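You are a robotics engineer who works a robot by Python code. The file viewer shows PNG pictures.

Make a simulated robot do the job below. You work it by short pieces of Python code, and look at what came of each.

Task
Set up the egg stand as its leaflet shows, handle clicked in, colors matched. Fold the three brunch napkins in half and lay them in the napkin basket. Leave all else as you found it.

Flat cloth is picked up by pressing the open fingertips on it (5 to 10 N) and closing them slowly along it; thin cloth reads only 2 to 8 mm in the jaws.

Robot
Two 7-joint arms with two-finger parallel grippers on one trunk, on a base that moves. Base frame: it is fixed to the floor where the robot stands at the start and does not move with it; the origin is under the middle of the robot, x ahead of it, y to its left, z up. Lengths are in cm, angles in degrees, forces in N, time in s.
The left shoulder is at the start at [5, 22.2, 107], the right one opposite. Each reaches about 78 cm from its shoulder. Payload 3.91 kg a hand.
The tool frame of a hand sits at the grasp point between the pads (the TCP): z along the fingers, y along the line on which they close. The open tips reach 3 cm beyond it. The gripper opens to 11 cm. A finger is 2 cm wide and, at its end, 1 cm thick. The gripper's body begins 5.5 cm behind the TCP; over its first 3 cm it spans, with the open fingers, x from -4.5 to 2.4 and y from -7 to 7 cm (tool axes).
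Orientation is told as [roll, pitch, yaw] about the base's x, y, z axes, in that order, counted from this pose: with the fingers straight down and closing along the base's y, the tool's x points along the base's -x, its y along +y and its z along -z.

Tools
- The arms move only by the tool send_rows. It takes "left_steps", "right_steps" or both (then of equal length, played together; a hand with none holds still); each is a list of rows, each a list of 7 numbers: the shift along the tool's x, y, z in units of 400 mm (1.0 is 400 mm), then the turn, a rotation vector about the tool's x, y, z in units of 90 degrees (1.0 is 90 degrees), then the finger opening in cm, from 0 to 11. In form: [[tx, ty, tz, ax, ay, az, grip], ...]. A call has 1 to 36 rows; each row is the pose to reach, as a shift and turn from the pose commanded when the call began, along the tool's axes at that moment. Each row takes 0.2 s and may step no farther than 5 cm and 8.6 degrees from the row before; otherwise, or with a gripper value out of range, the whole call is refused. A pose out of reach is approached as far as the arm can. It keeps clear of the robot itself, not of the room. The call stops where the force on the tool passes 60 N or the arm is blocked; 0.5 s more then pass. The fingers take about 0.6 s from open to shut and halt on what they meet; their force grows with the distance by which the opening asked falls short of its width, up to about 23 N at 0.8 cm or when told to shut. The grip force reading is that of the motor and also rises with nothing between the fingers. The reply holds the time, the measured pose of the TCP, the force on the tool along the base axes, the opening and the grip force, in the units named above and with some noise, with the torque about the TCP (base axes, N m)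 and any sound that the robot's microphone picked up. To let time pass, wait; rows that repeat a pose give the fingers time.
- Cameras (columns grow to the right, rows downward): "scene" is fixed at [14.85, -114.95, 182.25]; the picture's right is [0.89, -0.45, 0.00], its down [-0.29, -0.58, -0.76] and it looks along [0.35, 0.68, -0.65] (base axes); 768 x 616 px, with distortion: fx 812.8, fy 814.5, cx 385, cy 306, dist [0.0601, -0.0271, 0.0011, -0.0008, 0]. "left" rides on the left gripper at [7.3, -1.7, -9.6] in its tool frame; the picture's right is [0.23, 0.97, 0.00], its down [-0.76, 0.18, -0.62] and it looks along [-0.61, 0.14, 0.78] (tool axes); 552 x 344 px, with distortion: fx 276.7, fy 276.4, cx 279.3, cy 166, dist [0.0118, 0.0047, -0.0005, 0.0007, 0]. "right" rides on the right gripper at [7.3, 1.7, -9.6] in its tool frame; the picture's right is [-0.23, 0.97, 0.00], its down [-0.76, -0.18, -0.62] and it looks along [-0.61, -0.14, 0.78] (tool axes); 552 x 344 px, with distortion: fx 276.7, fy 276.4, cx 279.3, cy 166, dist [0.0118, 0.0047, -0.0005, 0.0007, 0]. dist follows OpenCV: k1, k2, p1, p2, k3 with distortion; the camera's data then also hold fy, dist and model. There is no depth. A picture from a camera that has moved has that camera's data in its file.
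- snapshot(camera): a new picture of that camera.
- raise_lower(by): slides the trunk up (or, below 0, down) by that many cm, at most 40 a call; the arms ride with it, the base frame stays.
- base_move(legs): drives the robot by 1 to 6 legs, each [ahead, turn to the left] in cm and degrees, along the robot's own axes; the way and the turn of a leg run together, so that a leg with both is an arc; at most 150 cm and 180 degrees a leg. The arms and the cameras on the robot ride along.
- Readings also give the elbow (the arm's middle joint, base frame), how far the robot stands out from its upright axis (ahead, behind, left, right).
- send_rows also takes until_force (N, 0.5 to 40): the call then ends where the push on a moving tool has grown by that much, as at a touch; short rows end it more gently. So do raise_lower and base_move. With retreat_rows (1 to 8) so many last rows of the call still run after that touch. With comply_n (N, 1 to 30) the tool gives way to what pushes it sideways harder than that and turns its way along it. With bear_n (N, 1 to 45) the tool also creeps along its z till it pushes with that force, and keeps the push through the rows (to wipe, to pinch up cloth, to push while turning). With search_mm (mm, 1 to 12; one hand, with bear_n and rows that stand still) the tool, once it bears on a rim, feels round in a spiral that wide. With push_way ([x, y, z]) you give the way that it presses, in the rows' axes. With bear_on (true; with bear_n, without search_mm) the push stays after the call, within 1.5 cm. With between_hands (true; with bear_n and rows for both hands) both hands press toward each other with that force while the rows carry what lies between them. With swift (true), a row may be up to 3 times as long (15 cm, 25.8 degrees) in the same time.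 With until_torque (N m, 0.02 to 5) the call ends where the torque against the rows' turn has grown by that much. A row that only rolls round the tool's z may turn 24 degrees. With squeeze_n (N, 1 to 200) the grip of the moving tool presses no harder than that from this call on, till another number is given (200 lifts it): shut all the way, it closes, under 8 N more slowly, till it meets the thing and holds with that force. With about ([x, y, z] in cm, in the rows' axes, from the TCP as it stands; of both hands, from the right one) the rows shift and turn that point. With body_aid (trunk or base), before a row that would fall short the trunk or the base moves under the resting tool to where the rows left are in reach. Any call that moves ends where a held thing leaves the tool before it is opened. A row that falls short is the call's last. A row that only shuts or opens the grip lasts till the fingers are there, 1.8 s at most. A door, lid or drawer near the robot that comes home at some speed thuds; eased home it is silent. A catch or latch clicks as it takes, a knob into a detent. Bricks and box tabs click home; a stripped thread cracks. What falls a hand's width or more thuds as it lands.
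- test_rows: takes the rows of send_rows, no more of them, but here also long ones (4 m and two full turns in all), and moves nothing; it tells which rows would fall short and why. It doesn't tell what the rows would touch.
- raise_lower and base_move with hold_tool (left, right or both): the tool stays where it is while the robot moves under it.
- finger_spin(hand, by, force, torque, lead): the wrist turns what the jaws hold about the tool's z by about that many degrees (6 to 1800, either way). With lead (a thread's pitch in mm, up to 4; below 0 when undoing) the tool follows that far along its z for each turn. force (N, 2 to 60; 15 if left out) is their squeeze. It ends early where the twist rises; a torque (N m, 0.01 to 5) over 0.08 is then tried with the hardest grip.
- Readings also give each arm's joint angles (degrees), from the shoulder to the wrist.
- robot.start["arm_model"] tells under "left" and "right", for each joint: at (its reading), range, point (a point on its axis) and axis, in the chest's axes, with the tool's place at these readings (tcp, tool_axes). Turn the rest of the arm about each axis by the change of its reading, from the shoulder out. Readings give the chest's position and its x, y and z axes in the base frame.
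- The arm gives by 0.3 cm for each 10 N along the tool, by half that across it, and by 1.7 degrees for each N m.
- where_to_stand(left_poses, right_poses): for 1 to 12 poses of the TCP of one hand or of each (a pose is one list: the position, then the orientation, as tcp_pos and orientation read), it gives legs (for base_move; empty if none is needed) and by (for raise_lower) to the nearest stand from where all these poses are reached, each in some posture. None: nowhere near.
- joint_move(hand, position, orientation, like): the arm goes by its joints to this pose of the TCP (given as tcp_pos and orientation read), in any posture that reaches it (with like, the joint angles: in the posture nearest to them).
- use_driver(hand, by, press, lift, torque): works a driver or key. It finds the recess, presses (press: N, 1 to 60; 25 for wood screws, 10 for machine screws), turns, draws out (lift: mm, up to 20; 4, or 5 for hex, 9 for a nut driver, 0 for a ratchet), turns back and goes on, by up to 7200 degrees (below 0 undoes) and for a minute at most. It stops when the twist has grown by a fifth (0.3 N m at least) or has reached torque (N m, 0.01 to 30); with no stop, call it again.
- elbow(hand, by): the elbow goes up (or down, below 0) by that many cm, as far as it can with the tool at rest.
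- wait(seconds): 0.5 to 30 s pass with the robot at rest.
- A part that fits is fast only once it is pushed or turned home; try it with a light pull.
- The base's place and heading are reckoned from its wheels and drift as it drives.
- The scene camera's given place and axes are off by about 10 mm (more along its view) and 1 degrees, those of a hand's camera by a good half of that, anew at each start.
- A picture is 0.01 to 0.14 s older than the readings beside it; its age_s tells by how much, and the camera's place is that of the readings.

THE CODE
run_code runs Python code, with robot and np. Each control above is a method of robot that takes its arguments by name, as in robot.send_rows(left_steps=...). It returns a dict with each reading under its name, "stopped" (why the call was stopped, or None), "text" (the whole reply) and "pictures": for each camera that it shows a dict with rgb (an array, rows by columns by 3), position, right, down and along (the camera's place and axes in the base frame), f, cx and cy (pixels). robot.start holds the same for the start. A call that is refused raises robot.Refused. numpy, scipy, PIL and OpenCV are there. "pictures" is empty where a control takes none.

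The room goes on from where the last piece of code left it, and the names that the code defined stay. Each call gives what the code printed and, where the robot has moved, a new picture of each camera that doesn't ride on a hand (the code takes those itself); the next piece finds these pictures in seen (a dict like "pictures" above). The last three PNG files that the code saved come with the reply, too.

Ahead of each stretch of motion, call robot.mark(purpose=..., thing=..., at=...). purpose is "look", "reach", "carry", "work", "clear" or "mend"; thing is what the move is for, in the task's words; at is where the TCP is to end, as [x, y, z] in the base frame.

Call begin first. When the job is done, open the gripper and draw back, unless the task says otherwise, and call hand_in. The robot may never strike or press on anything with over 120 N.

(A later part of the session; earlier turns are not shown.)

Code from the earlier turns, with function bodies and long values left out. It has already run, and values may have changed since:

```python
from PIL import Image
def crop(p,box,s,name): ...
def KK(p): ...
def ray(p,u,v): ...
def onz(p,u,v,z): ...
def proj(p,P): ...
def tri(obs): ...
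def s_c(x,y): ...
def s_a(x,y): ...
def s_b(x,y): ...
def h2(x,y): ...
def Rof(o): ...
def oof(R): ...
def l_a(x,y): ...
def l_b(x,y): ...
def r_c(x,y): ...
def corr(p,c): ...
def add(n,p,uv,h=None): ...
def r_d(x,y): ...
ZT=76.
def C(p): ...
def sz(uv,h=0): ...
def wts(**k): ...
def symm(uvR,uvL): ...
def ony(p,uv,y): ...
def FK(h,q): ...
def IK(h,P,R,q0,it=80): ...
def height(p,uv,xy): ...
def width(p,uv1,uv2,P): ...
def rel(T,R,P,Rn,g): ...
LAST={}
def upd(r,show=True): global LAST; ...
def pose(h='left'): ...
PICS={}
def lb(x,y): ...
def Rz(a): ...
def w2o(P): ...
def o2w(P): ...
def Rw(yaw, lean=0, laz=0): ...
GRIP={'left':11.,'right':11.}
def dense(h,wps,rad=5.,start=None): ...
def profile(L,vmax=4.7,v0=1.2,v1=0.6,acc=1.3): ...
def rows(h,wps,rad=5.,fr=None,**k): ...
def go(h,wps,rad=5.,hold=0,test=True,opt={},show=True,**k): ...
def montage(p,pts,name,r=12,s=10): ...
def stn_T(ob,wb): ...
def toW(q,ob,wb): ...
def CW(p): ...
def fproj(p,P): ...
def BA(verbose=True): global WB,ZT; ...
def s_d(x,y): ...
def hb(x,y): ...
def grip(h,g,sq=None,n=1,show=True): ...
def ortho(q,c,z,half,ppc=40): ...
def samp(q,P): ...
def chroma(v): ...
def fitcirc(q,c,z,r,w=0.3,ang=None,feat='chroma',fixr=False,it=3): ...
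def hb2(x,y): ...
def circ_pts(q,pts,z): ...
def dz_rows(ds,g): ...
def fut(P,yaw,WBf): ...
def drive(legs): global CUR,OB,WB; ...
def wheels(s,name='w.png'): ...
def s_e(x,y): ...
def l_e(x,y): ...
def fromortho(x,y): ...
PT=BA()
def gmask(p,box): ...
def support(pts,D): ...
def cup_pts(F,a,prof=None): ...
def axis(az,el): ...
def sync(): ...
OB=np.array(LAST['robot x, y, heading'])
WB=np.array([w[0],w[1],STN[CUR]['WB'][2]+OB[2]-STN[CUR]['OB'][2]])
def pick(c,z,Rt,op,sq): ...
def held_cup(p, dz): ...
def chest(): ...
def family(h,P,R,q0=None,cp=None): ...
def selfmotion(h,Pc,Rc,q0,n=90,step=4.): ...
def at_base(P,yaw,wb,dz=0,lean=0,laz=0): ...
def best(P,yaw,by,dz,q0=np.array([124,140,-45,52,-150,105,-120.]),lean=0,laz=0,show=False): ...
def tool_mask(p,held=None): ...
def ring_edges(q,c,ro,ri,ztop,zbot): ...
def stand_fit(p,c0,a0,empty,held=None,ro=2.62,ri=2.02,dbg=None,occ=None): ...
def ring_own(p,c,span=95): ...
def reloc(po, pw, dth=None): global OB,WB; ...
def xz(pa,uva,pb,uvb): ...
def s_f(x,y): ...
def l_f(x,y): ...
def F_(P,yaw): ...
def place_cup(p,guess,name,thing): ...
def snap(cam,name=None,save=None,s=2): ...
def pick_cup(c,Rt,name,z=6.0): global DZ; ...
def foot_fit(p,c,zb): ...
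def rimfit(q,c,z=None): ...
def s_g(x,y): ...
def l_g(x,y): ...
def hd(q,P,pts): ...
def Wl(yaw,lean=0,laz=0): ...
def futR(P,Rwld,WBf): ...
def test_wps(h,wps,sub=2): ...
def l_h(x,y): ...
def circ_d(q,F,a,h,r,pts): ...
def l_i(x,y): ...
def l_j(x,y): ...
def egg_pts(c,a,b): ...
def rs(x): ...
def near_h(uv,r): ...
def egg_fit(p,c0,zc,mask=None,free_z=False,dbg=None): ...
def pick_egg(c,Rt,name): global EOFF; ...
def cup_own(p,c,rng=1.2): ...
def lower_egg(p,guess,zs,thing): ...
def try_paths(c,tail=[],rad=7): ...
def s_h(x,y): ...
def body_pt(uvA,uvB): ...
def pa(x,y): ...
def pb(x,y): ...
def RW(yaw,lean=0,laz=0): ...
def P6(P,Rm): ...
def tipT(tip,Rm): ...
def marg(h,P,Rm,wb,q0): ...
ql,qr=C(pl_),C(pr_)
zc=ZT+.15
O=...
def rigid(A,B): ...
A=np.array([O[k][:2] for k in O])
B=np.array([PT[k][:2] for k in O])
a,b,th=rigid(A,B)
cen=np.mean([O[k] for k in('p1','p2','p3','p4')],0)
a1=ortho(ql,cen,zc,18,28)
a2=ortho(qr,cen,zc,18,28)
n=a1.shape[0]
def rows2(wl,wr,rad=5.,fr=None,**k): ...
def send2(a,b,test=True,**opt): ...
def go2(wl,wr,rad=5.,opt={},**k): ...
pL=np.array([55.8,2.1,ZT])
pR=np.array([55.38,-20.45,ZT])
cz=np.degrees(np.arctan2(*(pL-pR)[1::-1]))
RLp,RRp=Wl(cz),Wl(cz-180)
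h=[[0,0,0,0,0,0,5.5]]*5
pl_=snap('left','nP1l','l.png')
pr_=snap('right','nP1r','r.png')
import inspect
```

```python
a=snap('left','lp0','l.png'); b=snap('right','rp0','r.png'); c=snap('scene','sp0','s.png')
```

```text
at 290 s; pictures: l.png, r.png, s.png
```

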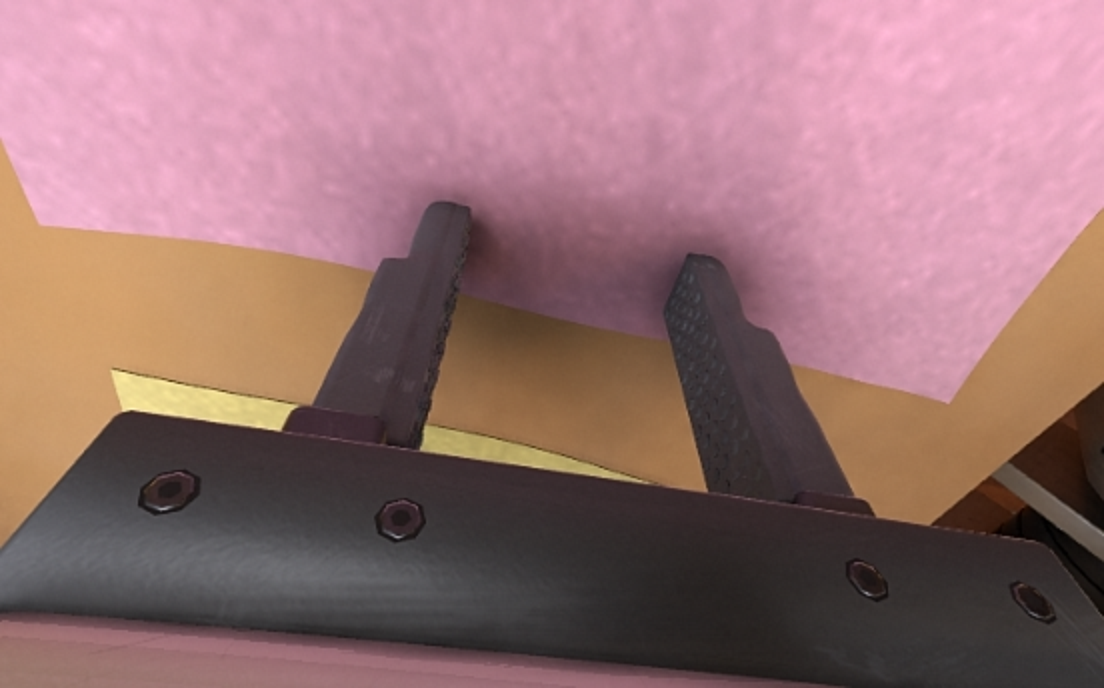

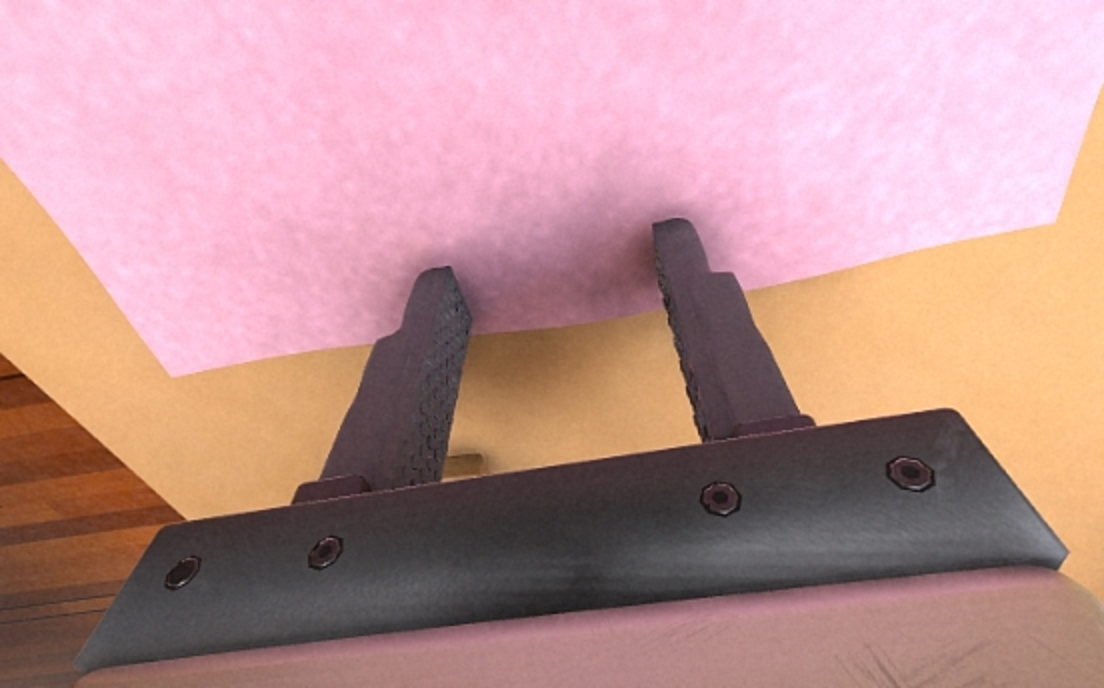

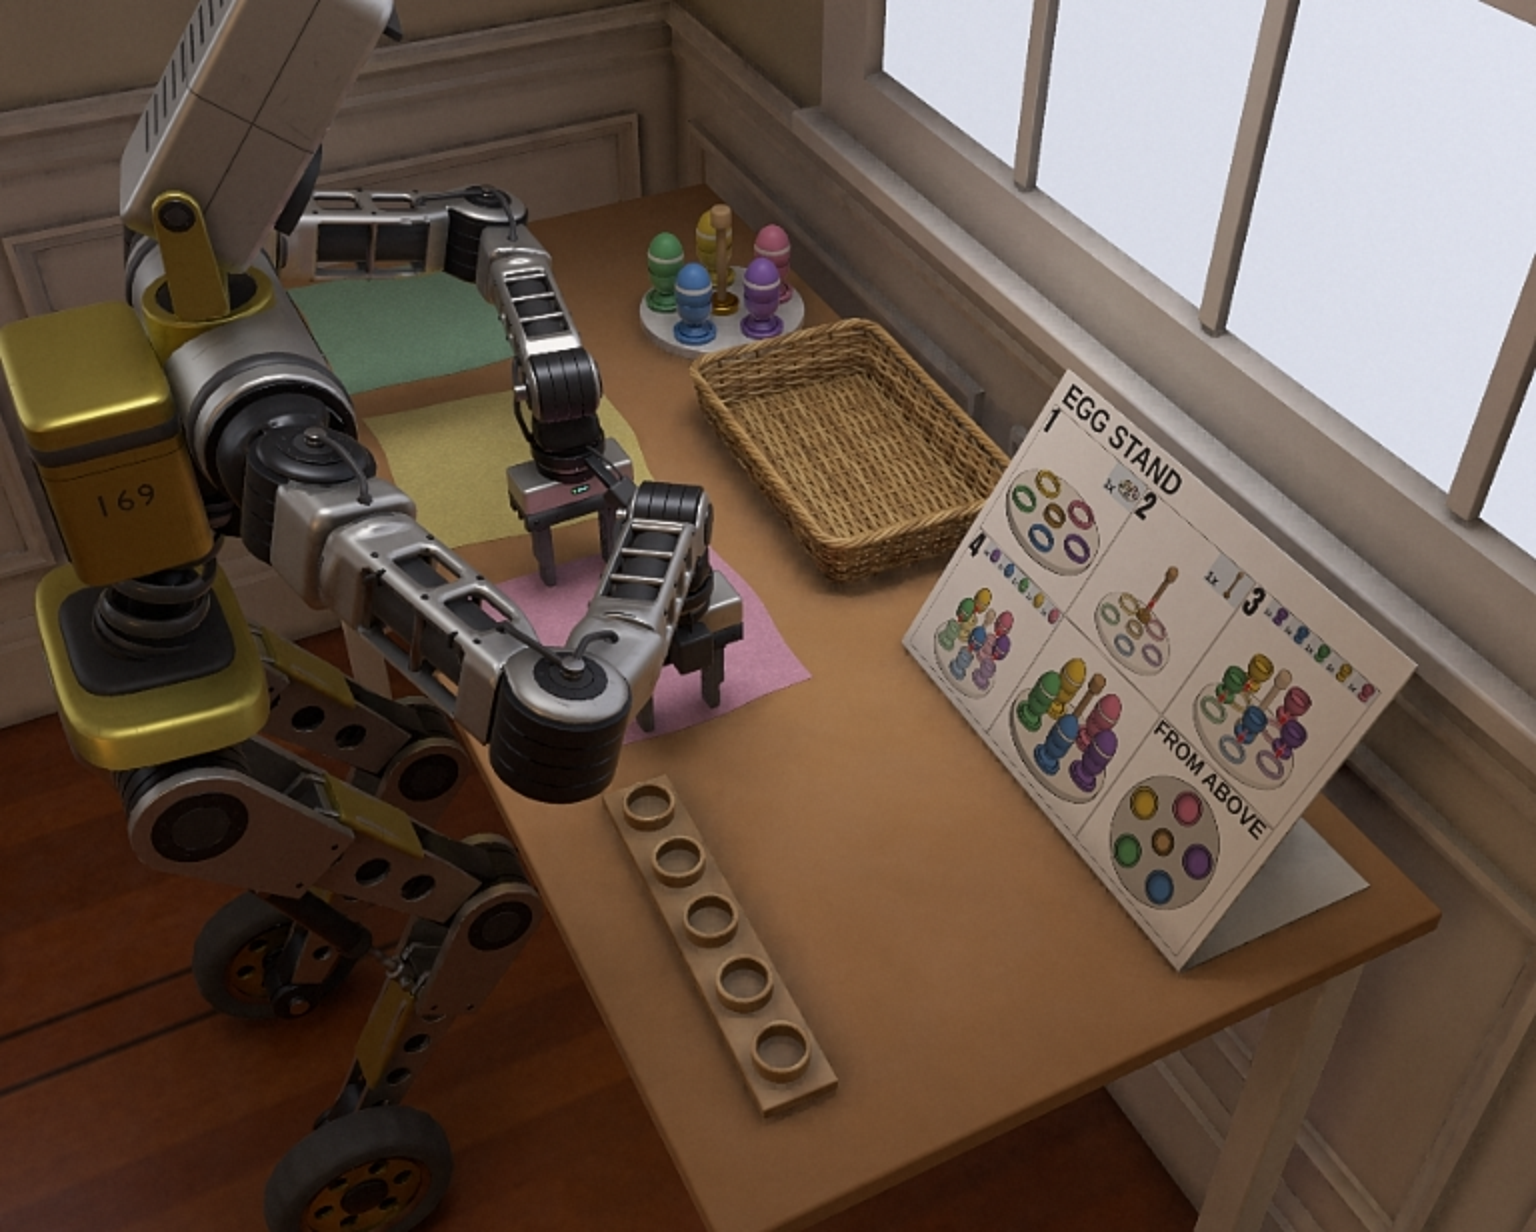

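```python
robot.mark(purpose='work',thing='pink napkin',at=[55.7,2.1,81.1])
gs=[5.0,4.45,3.9,3.35,2.8,2.25,1.7,1.3,0,0,0]
rw=[[0,0,0,0,0,0,g] for g in gs]
r=send2(rw,rw,test=False,bear_n=7)
a=snap('left','lp1','l.png'); b=snap('right','rp1','r.png')
```

```text
t 299.2 stop None | base [24.77, 9.38, -1.9] chest z 107.17
  left [55.82, 2.08, 81.11] [-0.2, 0.1, 88.9] F [-0.3, 2.5, 7.3] gap 0.46 gf 3.8 q [77.0, 4.6, -91.9, 103.8, -103.4, 90.2, 10.3]
  right [55.39, -20.38, 81.1] [-0.1, -0.2, -91.1] F [-1.6, -0.2, 7.8] gap 0.21 gf 23.7 q [74.1, 76.2, -89.0, 130.0, -102.2, 81.7, -36.1]
  > left joints allow a turn about the tool's z of: [180.0, -170.0]
  > right joints allow a turn about the tool's z of: [210.0, -130.0]
  > stops so far: 1
at 299 s; pictures: scene, l.png, r.png
```

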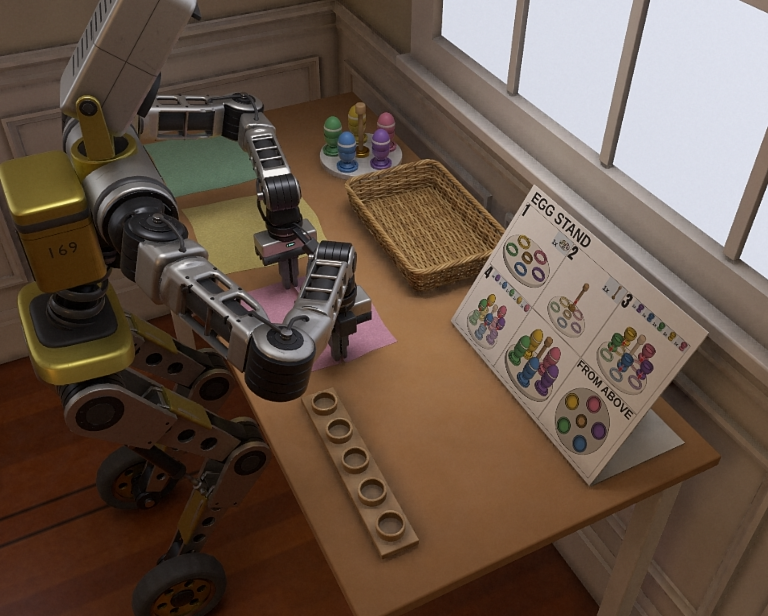

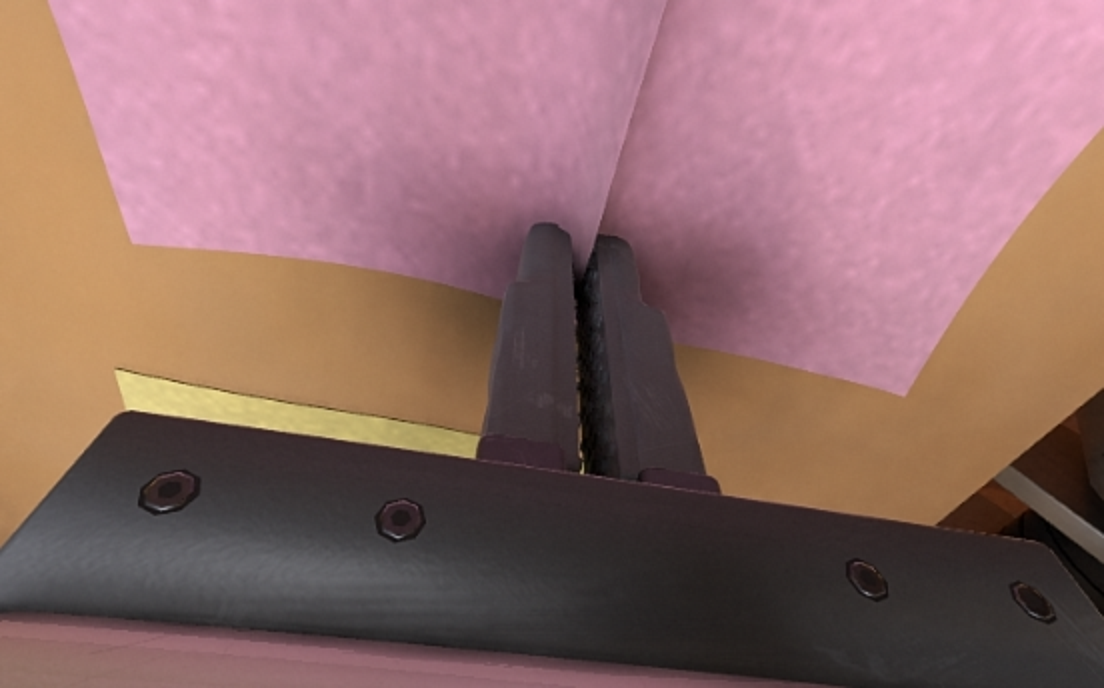

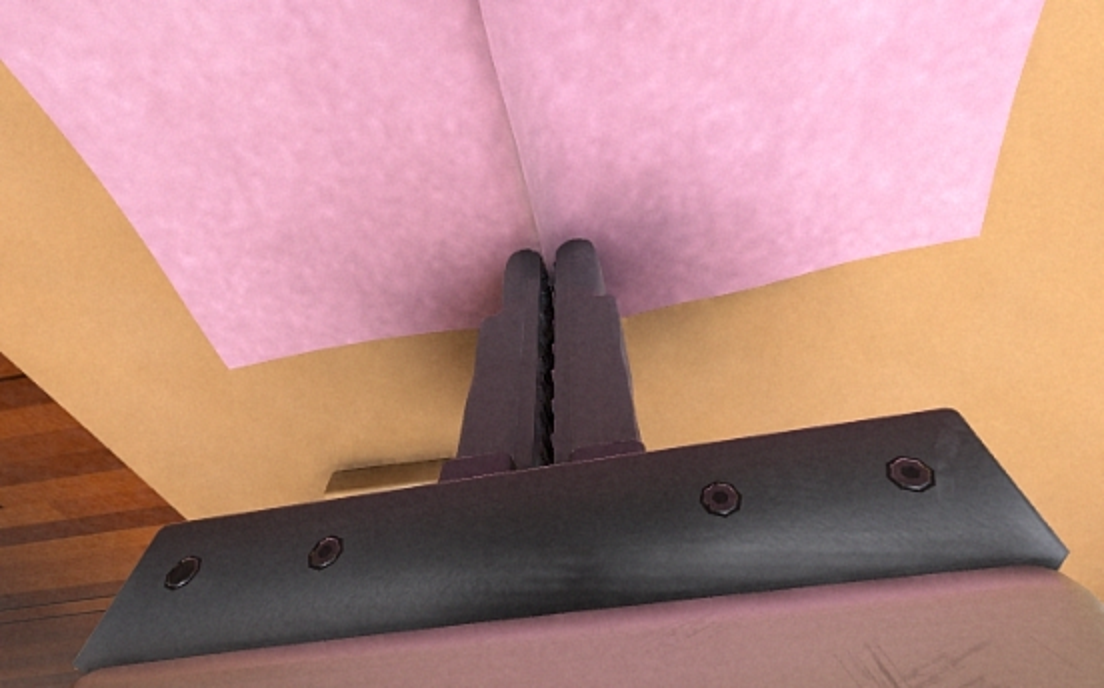

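```python
print(LAST['left_finger_gap'],LAST['left_gripper_force'],LAST['right_finger_gap'],LAST['right_gripper_force'])
for nm,pts in (('lp0',[(38,224),(950,403)]),('lp1',[(132,243),(906,396)]),('rp0',[(172,377),(1058,222)]),('rp1',[(230,368),(979,236)])):
    q=C(PICS[nm])
    print(nm,[np.round(onz(q,*h2(*p),ZT+0.3),2) for p in pts],PICS[nm]['T'])
```

```text
0.46 3.8 0.21 23.7
lp0 [array([68.75,  3.87, 78.01]), array([42.77,  4.76, 78.01])] [55.73  2.1  81.11]
lp1 [array([66.81,  3.96, 78.01]), array([44.46,  4.68, 78.01])] [55.82  2.08 81.11]
rp0 [array([ 42.43, -21.16,  78.01]), array([ 68.32, -22.04,  78.01])] [ 55.38 -20.4   81.1 ]
rp1 [array([ 44.44, -21.22,  78.01]), array([ 66.45, -21.93,  78.01])] [ 55.39 -20.38  81.1 ]
at 299 s; pictures: none, as the robot has not moved
```

```python
r=grip('left',0,200)
```

```text
t 299.5 stop None | base [24.77, 9.38, -1.9] chest z 107.17
  left [55.82, 2.08, 81.11] [-0.2, 0.1, 88.9] F [-0.3, 2.5, 7.4] gap 0.46 gf 3.6 q [77.0, 4.6, -91.8, 103.8, -103.4, 90.2, 10.3]
  right [55.39, -20.38, 81.1] [-0.1, -0.2, -91.1] F [-1.5, -0.3, 8.0] gap 0.21 gf 23.1 q [74.1, 76.2, -89.0, 130.0, -102.2, 81.7, -36.1]
  > left joints allow a turn about the tool's z of: [180.0, -170.0]
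  > stops so far: 1
at 300 s; pictures: scene
```

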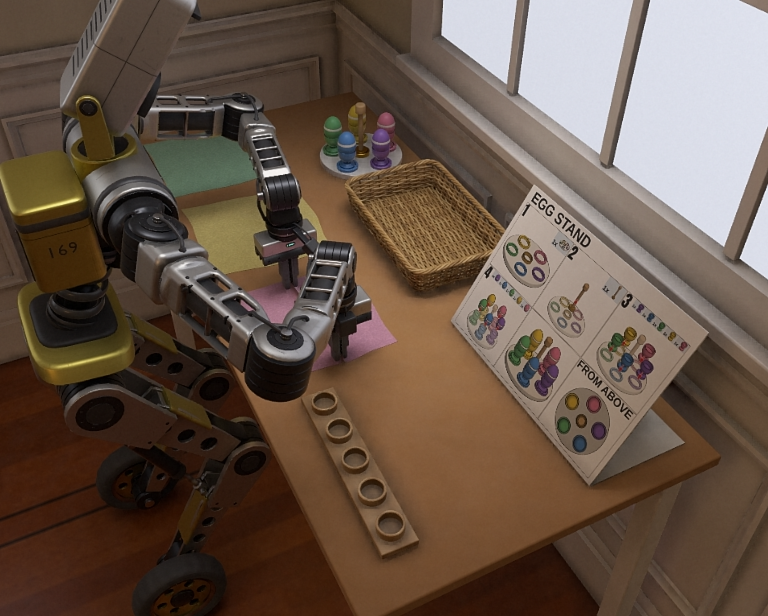

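```python
print(LAST['text'])
print(WB,OB)
print(pL,pR,cz)
print(o2w(pose('left')[0]),o2w(pose('right')[0]))
```

```text
time_s: 299.5
left_tcp_pos: [55.82, 2.08, 81.11]
left_orientation: [-0.2, 0.1, 88.9]
left_ft_force: [-0.3, 2.5, 7.4]
left_mean force: [-0.31, 2.47, 7.41]
left_ft_torque: [-0.11, -0.02, -0.04]
left_finger_gap: 0.46
left_gripper_force: 3.6
left_joint angles: [77.0, 4.6, -91.8, 103.8, -103.4, 90.2, 10.3]
left_elbow: [59.6, 30.7, 100.4]
right_tcp_pos: [55.39, -20.38, 81.1]
right_orientation: [-0.1, -0.2, -91.1]
right_ft_force: [-1.5, -0.3, 8.0]
right_mean force: [-1.47, -0.26, 7.9]
right_ft_torque: [0.03, -0.08, -0.01]
right_finger_gap: 0.21
right_gripper_force: 23.1
right_joint angles: [74.1, 76.2, -89.0, 130.0, -102.2, 81.7, -36.1]
right_elbow: [36.7, -41.8, 104.7]
left joints allow a turn about the tool's z of: [180.0, -170.0]
trunk travel left (down, up): [-31.4, 16.9]
robot x, y, heading: [24.77, 9.38, -1.9]
stands out: [40.0, 29.0, 29.0, 57.0]
chest position: [24.72, 9.34, 107.17]
chest axes: [[0.9994, -0.0353, 0.001], [0.0353, 0.9994, -0.0006], [-0.001, 0.0006, 1.0]]
stops so far: 1
[23.41 10.12  0.16] [24.75  9.38 -2.  ]
[55.8   2.1  77.71] [ 55.38 -20.45  77.71] 88.93297359910923
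[54.73  3.99 81.11] [ 55.15 -18.47  81.1 ]
at 300 s; pictures: none, as the robot has not moved
```

```python
def pair(cx,cy,h,ang,lean,g,sp):
    u=np.array([-np.sin(np.radians(ang)),np.cos(np.radians(ang)),0]);c=np.array([cx,cy,ZT+h])
    Rl=RW(90+ang,lean,ang);Rr=RW(-90+ang,lean,ang)
    return (tipT(w2o(c+u*sp/2),Rl),Rl,g),(tipT(w2o(c-u*sp/2),Rr),Rr,g)
def pgo(L,sp,rad=5.,opt={},dry=False,**k):
    P=[pair(*l,sp) for l in L];a,b=rows2([p[0] for p in P],[p[1] for p in P],rad,**k)
    Tl,Rl=pose('left');Tr,Rr=pose('right')
    d=[np.linalg.norm(Tl+Rl@np.array(x[:3])*40-Tr-Rr@np.array(y[:3])*40) for x,y in zip(a,b)]
    print(len(a),'rows, spacing',np.round([min(d),max(d)],2))
    if dry: print(robot.test_rows(left_steps=a,right_steps=b)['text']);return a,b
    return send2(a,b,**opt)
SP=22.35
full=[(54.94,-7.24,12,1,0,0),(62,-3,21,0,8,0),(80,5,21,-2,25,0),(93,6.4,19,-2.6,35,0),(93.5,6.4,11.5,-2.6,35,0),(82.5,6.9,2,-2.6,15,0)]
_=pgo(full,SP,dry=True)
```

```text
20 rows, spacing [22.28 22.45]
every row is in reach
at 300 s; pictures: scene
```

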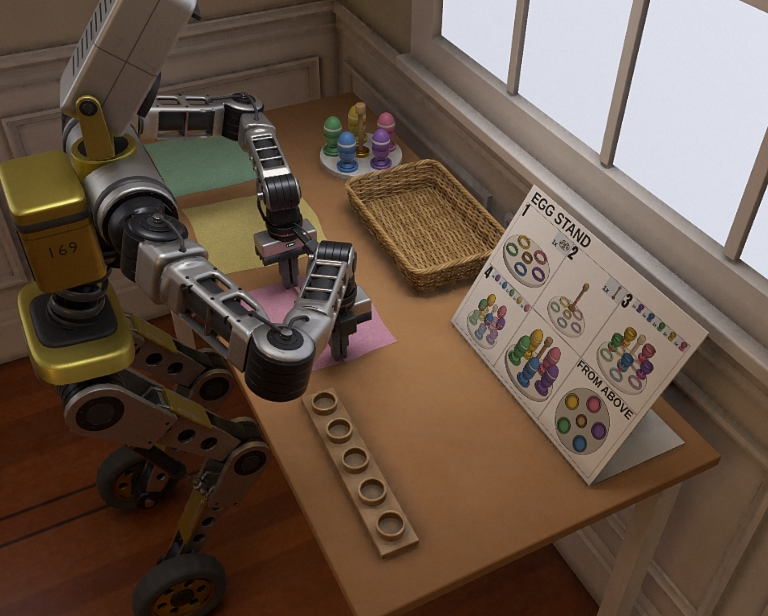

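```python
robot.mark(purpose='work',thing='pink napkin',at=[float(x) for x in pair(58,-5.5,18,0.5,4,0,SP)[0][0]])
r=pgo([(54.94,-7.24,12,1,0,0),(58,-5.5,18,0.5,4,0)],SP,vmax=2.6,v0=0.8,v1=0.8,acc=0.7)
a=snap('left','lp2','l.png'); b=snap('right','rp2','r.png'); c=snap('scene','sp2','s.png')
```

```text
10 rows, spacing [22.35 22.46]
t 302.0 stop None | base [24.77, 9.38, -1.9] chest z 107.13
  left [58.91, 3.63, 98.35] [-3.7, -0.3, 88.5] F [-0.3, 0.6, -1.4] gap 0.21 gf 22.3 q [99.9, 7.0, -80.2, 101.6, -81.7, 99.3, 6.3]
  right [58.18, -18.77, 98.36] [4.2, 0.0, -91.5] F [-0.4, 1.6, -2.7] gap 0.21 gf 23.3 q [93.7, 69.4, -71.6, 126.1, -79.3, 104.5, -32.5]
  > left joints allow a turn about the tool's z of: [170.0, -170.0]
  > right joints allow a turn about the tool's z of: [200.0, -140.0]
  > stops so far: 1
at 303 s; pictures: scene, l.png, r.png, s.png
```

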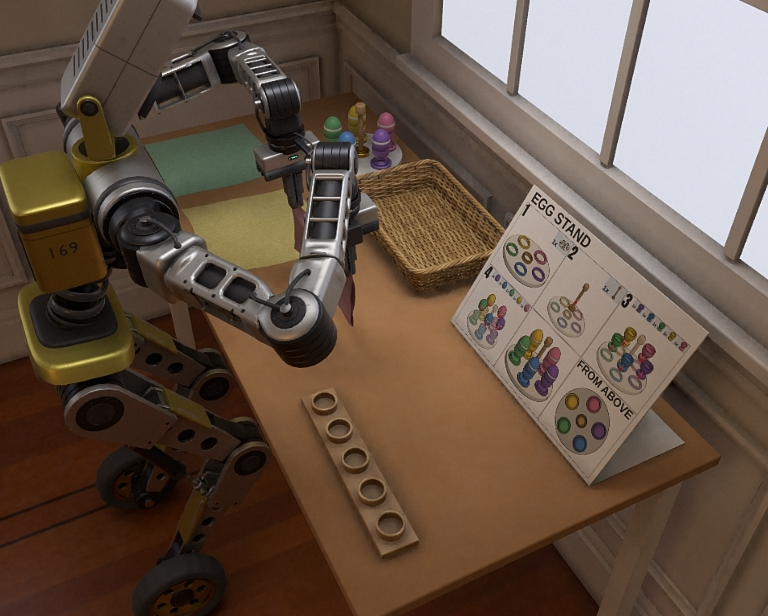

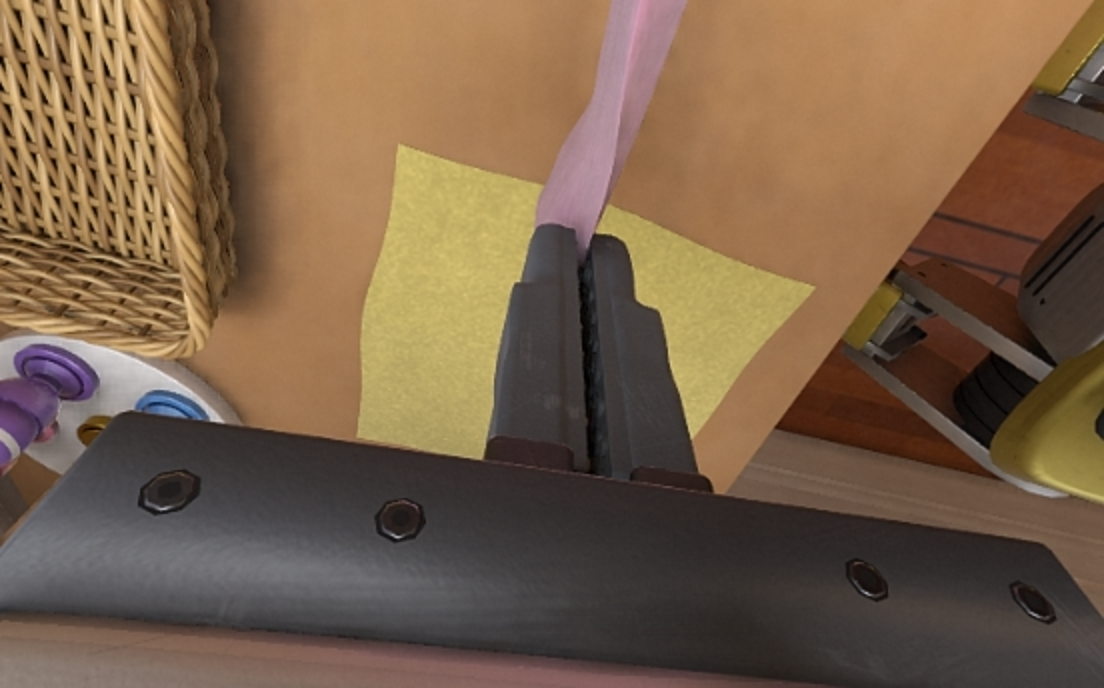

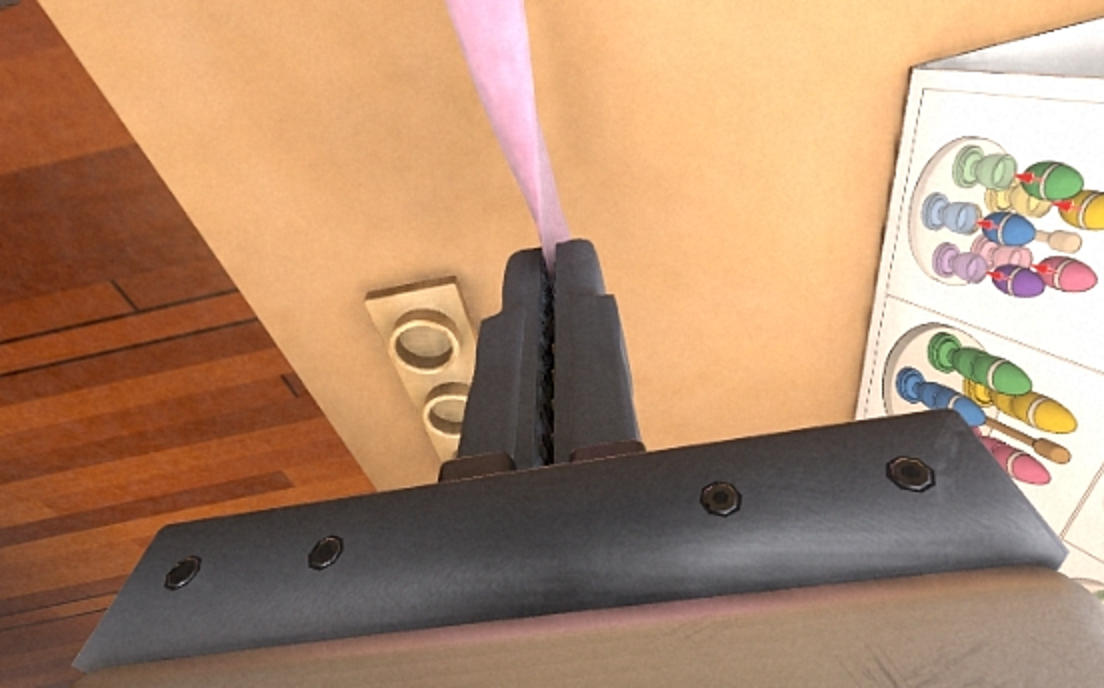

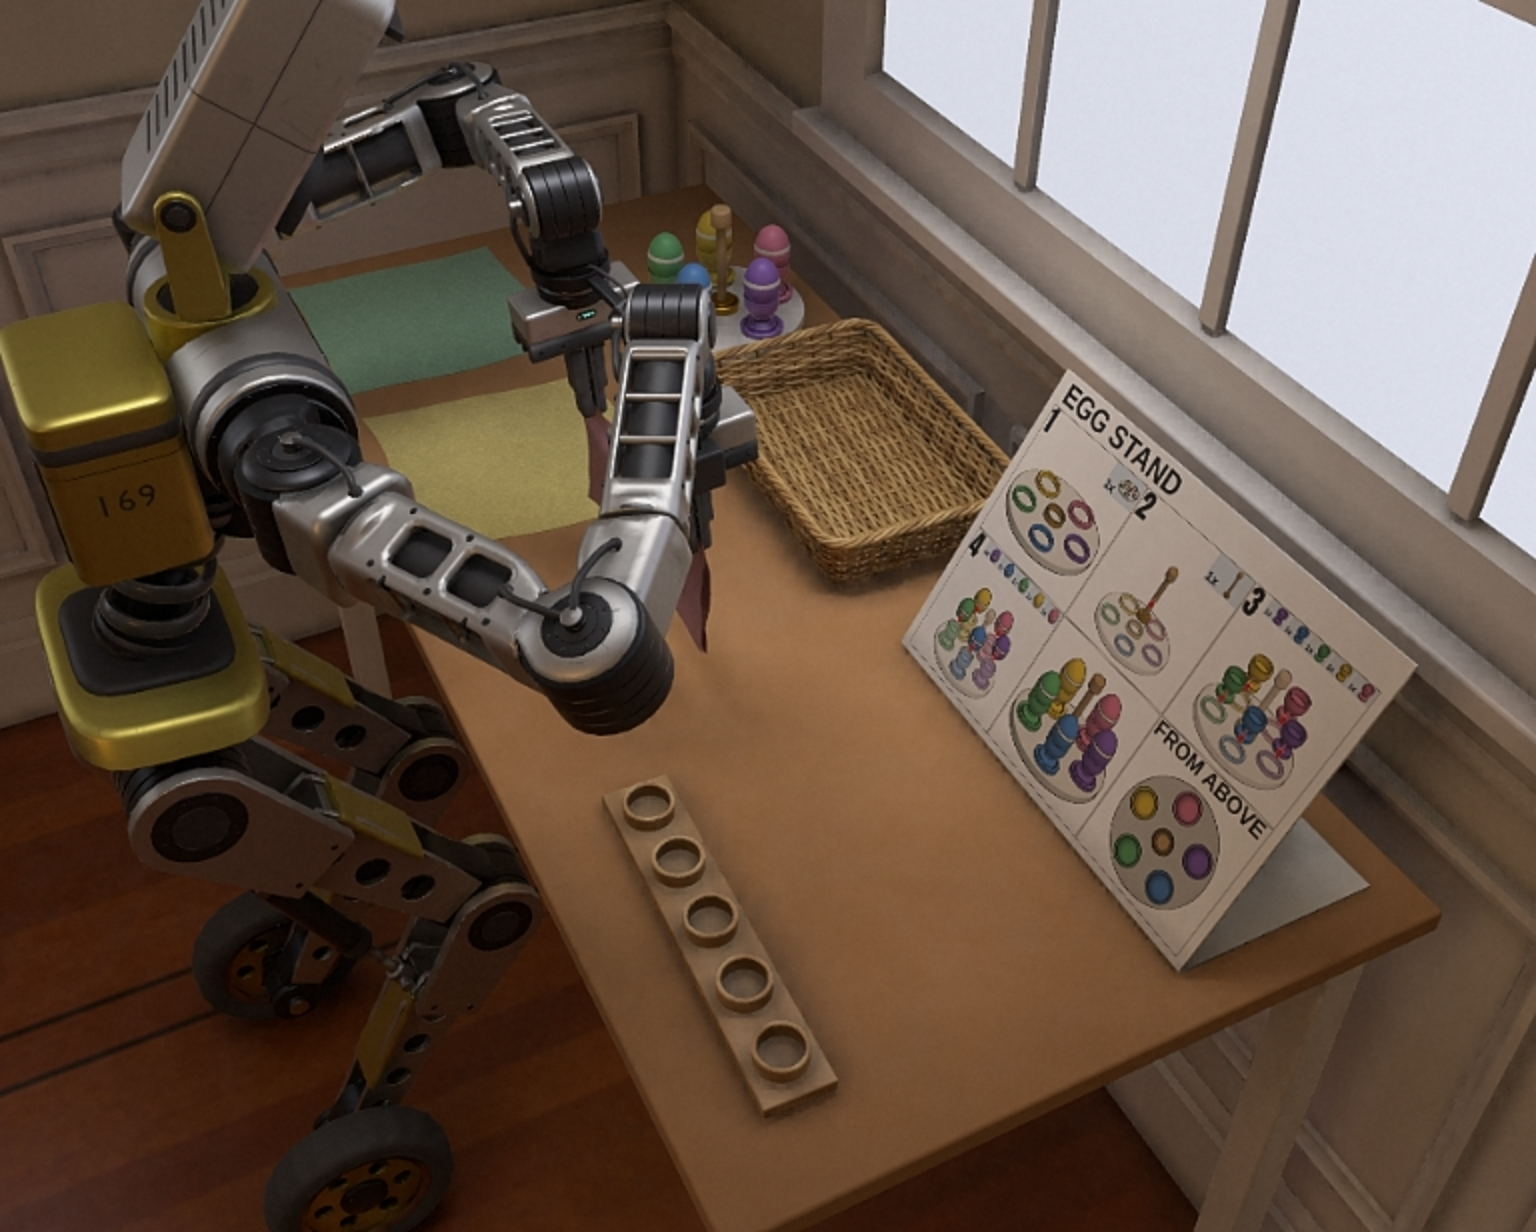

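```python
robot.mark(purpose='carry',thing='pink napkin',at=[float(x) for x in pair(92.3,6.45,14,-2.6,33,0,SP)[0][0]])
r=pgo([(66,0,21.5,-0.5,12,0),(80,5.5,21.5,-2,24,0),(91,6.4,20,-2.6,33,0),(92.3,6.45,14,-2.6,33,0)],SP,vmax=3.6,v0=0.9,v1=0.7,acc=0.6)
a=snap('left','lp3','l.png'); b=snap('right','rp3','r.png'); c=snap('scene','sp3'); crop(c,(280,100,540,320),4,'s.png')
```

```text
17 rows, spacing [22.31 22.41]
t 306.7 stop None | base [24.77, 9.38, -1.9] chest z 107.22
  left [92.78, 14.33, 94.24] [-33.3, 0.2, 85.2] F [0.4, 0.7, -0.9] gap 0.21 gf 22.6 q [92.1, 10.5, -87.5, 52.2, -111.8, 67.9, -47.3]
  right [90.88, -7.96, 94.11] [32.7, 0.1, -94.7] F [-0.5, -1.0, 0.6] gap 0.21 gf 23.2 q [89.2, 22.1, -82.3, 62.9, -116.8, 72.5, -44.4]
  > left joints allow a turn about the tool's z of: [120.0, -240.0]
  > right joints allow a turn about the tool's z of: [240.0, -130.0]
  > stops so far: 1
at 307 s; pictures: scene, l.png, r.png, s.png
```

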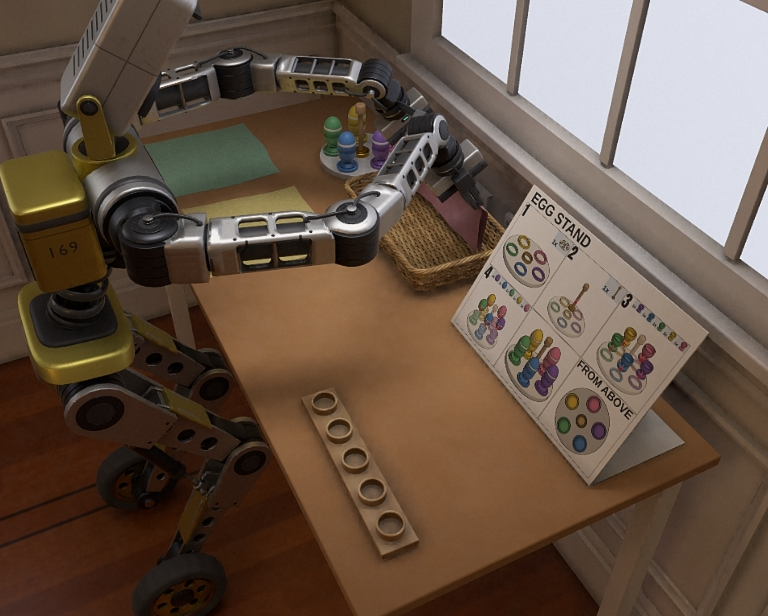

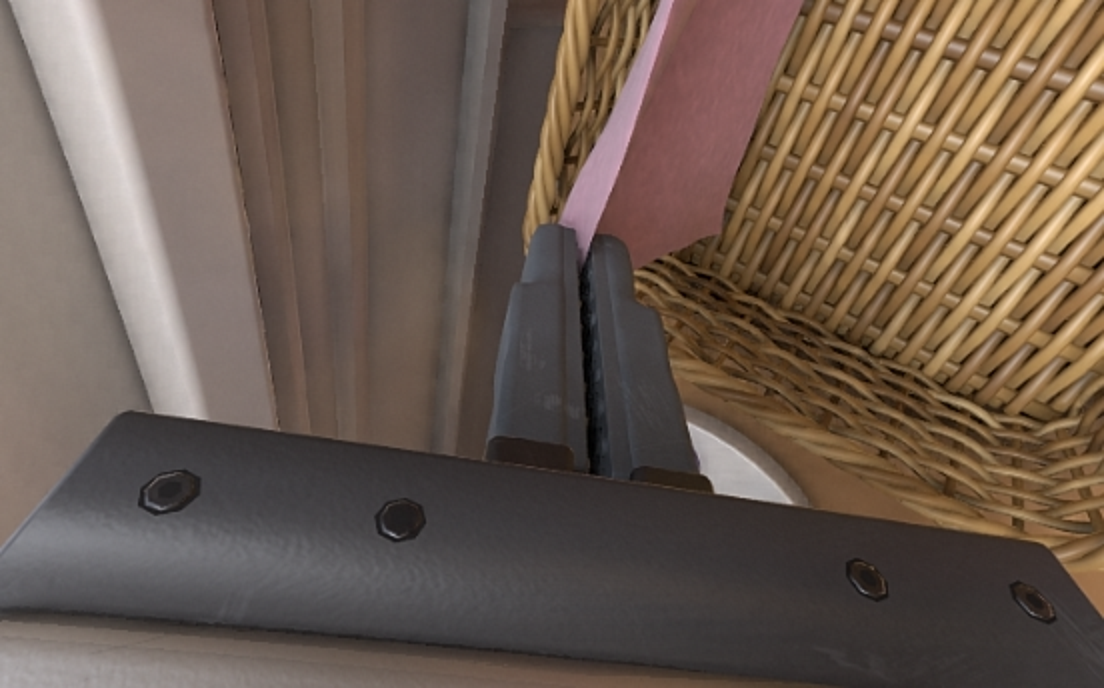

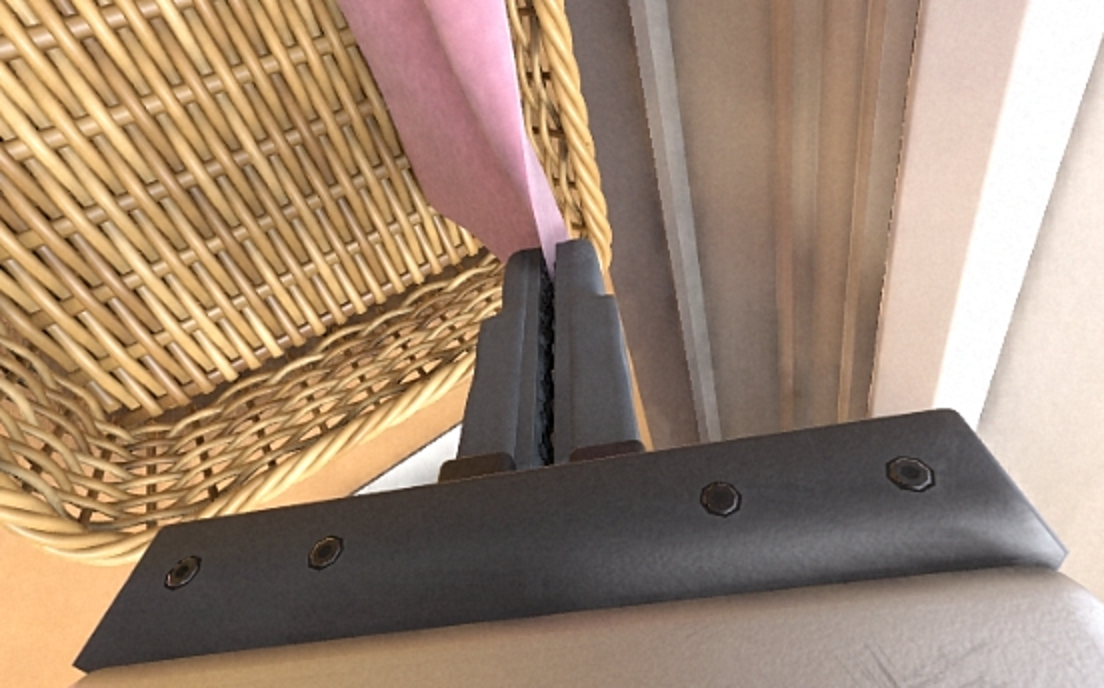

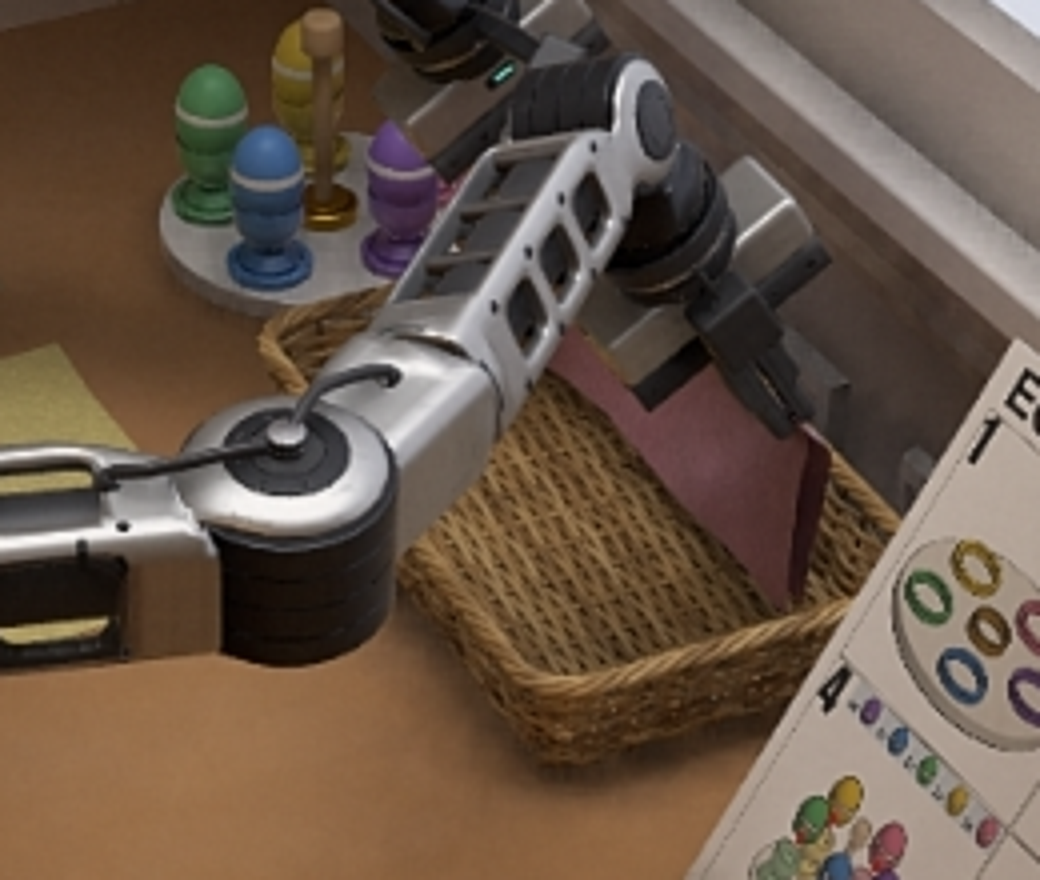

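```python
def tri(rs):
    A=np.zeros((3,3));b=np.zeros(3)
    for o,d in rs:
        d=d/np.linalg.norm(d);M=np.eye(3)-np.outer(d,d);A+=M;b+=M@o
    X=np.linalg.solve(A,b);return X,[round(float(np.linalg.norm(np.cross(X-o,d/np.linalg.norm(d)))),2) for o,d in rs]
qs=C(PICS['sp3']);qr=CW(PICS['rp3']);ql=CW(PICS['lp3'])
X,e=tri([ray(qs,280+786/4-.5,100+614/4-.5),ray(qr,*h2(430,200))]);print(X-[0,0,ZT],e)
for h in (1.5,2.5,3.5): print(h,onz(ql,*h2(721,235),ZT+h),onz(qr,*h2(430,200),ZT+h))
# basket floor edges
for q,pts in ((ql,[(1035,418),(900,367),(760,302),(690,265)]),(qr,[(115,410),(165,410),(300,345),(480,255)])):
    print([np.round(onz(q,*h2(*p),ZT+0.6)[:2],1) for p in pts])
for h in ('left','right'):
    T,R=pose(h);print(h,o2w(T+3*R[:,2])-[0,0,ZT])
```

```text
[92.   -5.76  2.22] [0.03, 0.03]
1.5 [91.87 20.39 79.21] [92.19 -6.05 79.21]
2.5 [91.69 19.99 80.21] [91.96 -5.66 80.21]
3.5 [91.51 19.58 81.21] [91.73 -5.26 81.21]
[array([77.8, 22.7]), array([82.7, 23.1]), array([89.1, 23. ]), array([92.9, 22.8])]
[array([76.7, -8.3]), array([77.9, -9.3]), array([83.9, -9.8]), array([ 93.6, -10.3])]
left [92.85 17.55 14.02]
right [91.77 -4.78 13.88]
at 307 s; pictures: none, as the robot has not moved
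```

```python
robot.mark(purpose='carry',thing='pink napkin',at=[float(x) for x in pair(82,6.85,2.1,-2.6,15,0,SP)[0][0]])
r=pgo([(95,6.3,13.3,-2.6,35,0),(92.5,6.4,11,-2.6,34,0),(86.5,6.65,6.2,-2.6,26,0),(82,6.85,2.1,-2.6,15,0)],SP,rad=2,vmax=1.5,v0=0.8,v1=0.5,acc=0.4)
a=snap('left','lp4','l.png'); b=snap('right','rp4','r.png'); c=snap('scene','sp4'); crop(c,(280,100,540,320),4,'s.png')
```

```text
16 rows, spacing [22.35 22.37]
t 311.2 stop None | base [24.77, 9.38, -1.9] chest z 107.22
  left [83.24, 15.13, 82.74] [-14.9, -0.1, 85.1] F [-0.6, 0.8, -1.0] gap 0.21 gf 22.6 q [83.2, 17.4, -90.7, 68.3, -106.6, 75.4, -39.7]
  right [81.6, -7.11, 82.74] [15.0, 0.1, -95.1] F [-0.3, -0.1, 0.2] gap 0.21 gf 22.9 q [79.5, 27.8, -85.0, 76.4, -110.9, 78.6, -37.1]
  > left joints allow a turn about the tool's z of: [130.0, -220.0]
  > right joints allow a turn about the tool's z of: [230.0, -130.0]
  > stops so far: 1
at 311 s; pictures: scene, l.png, r.png, s.png
```

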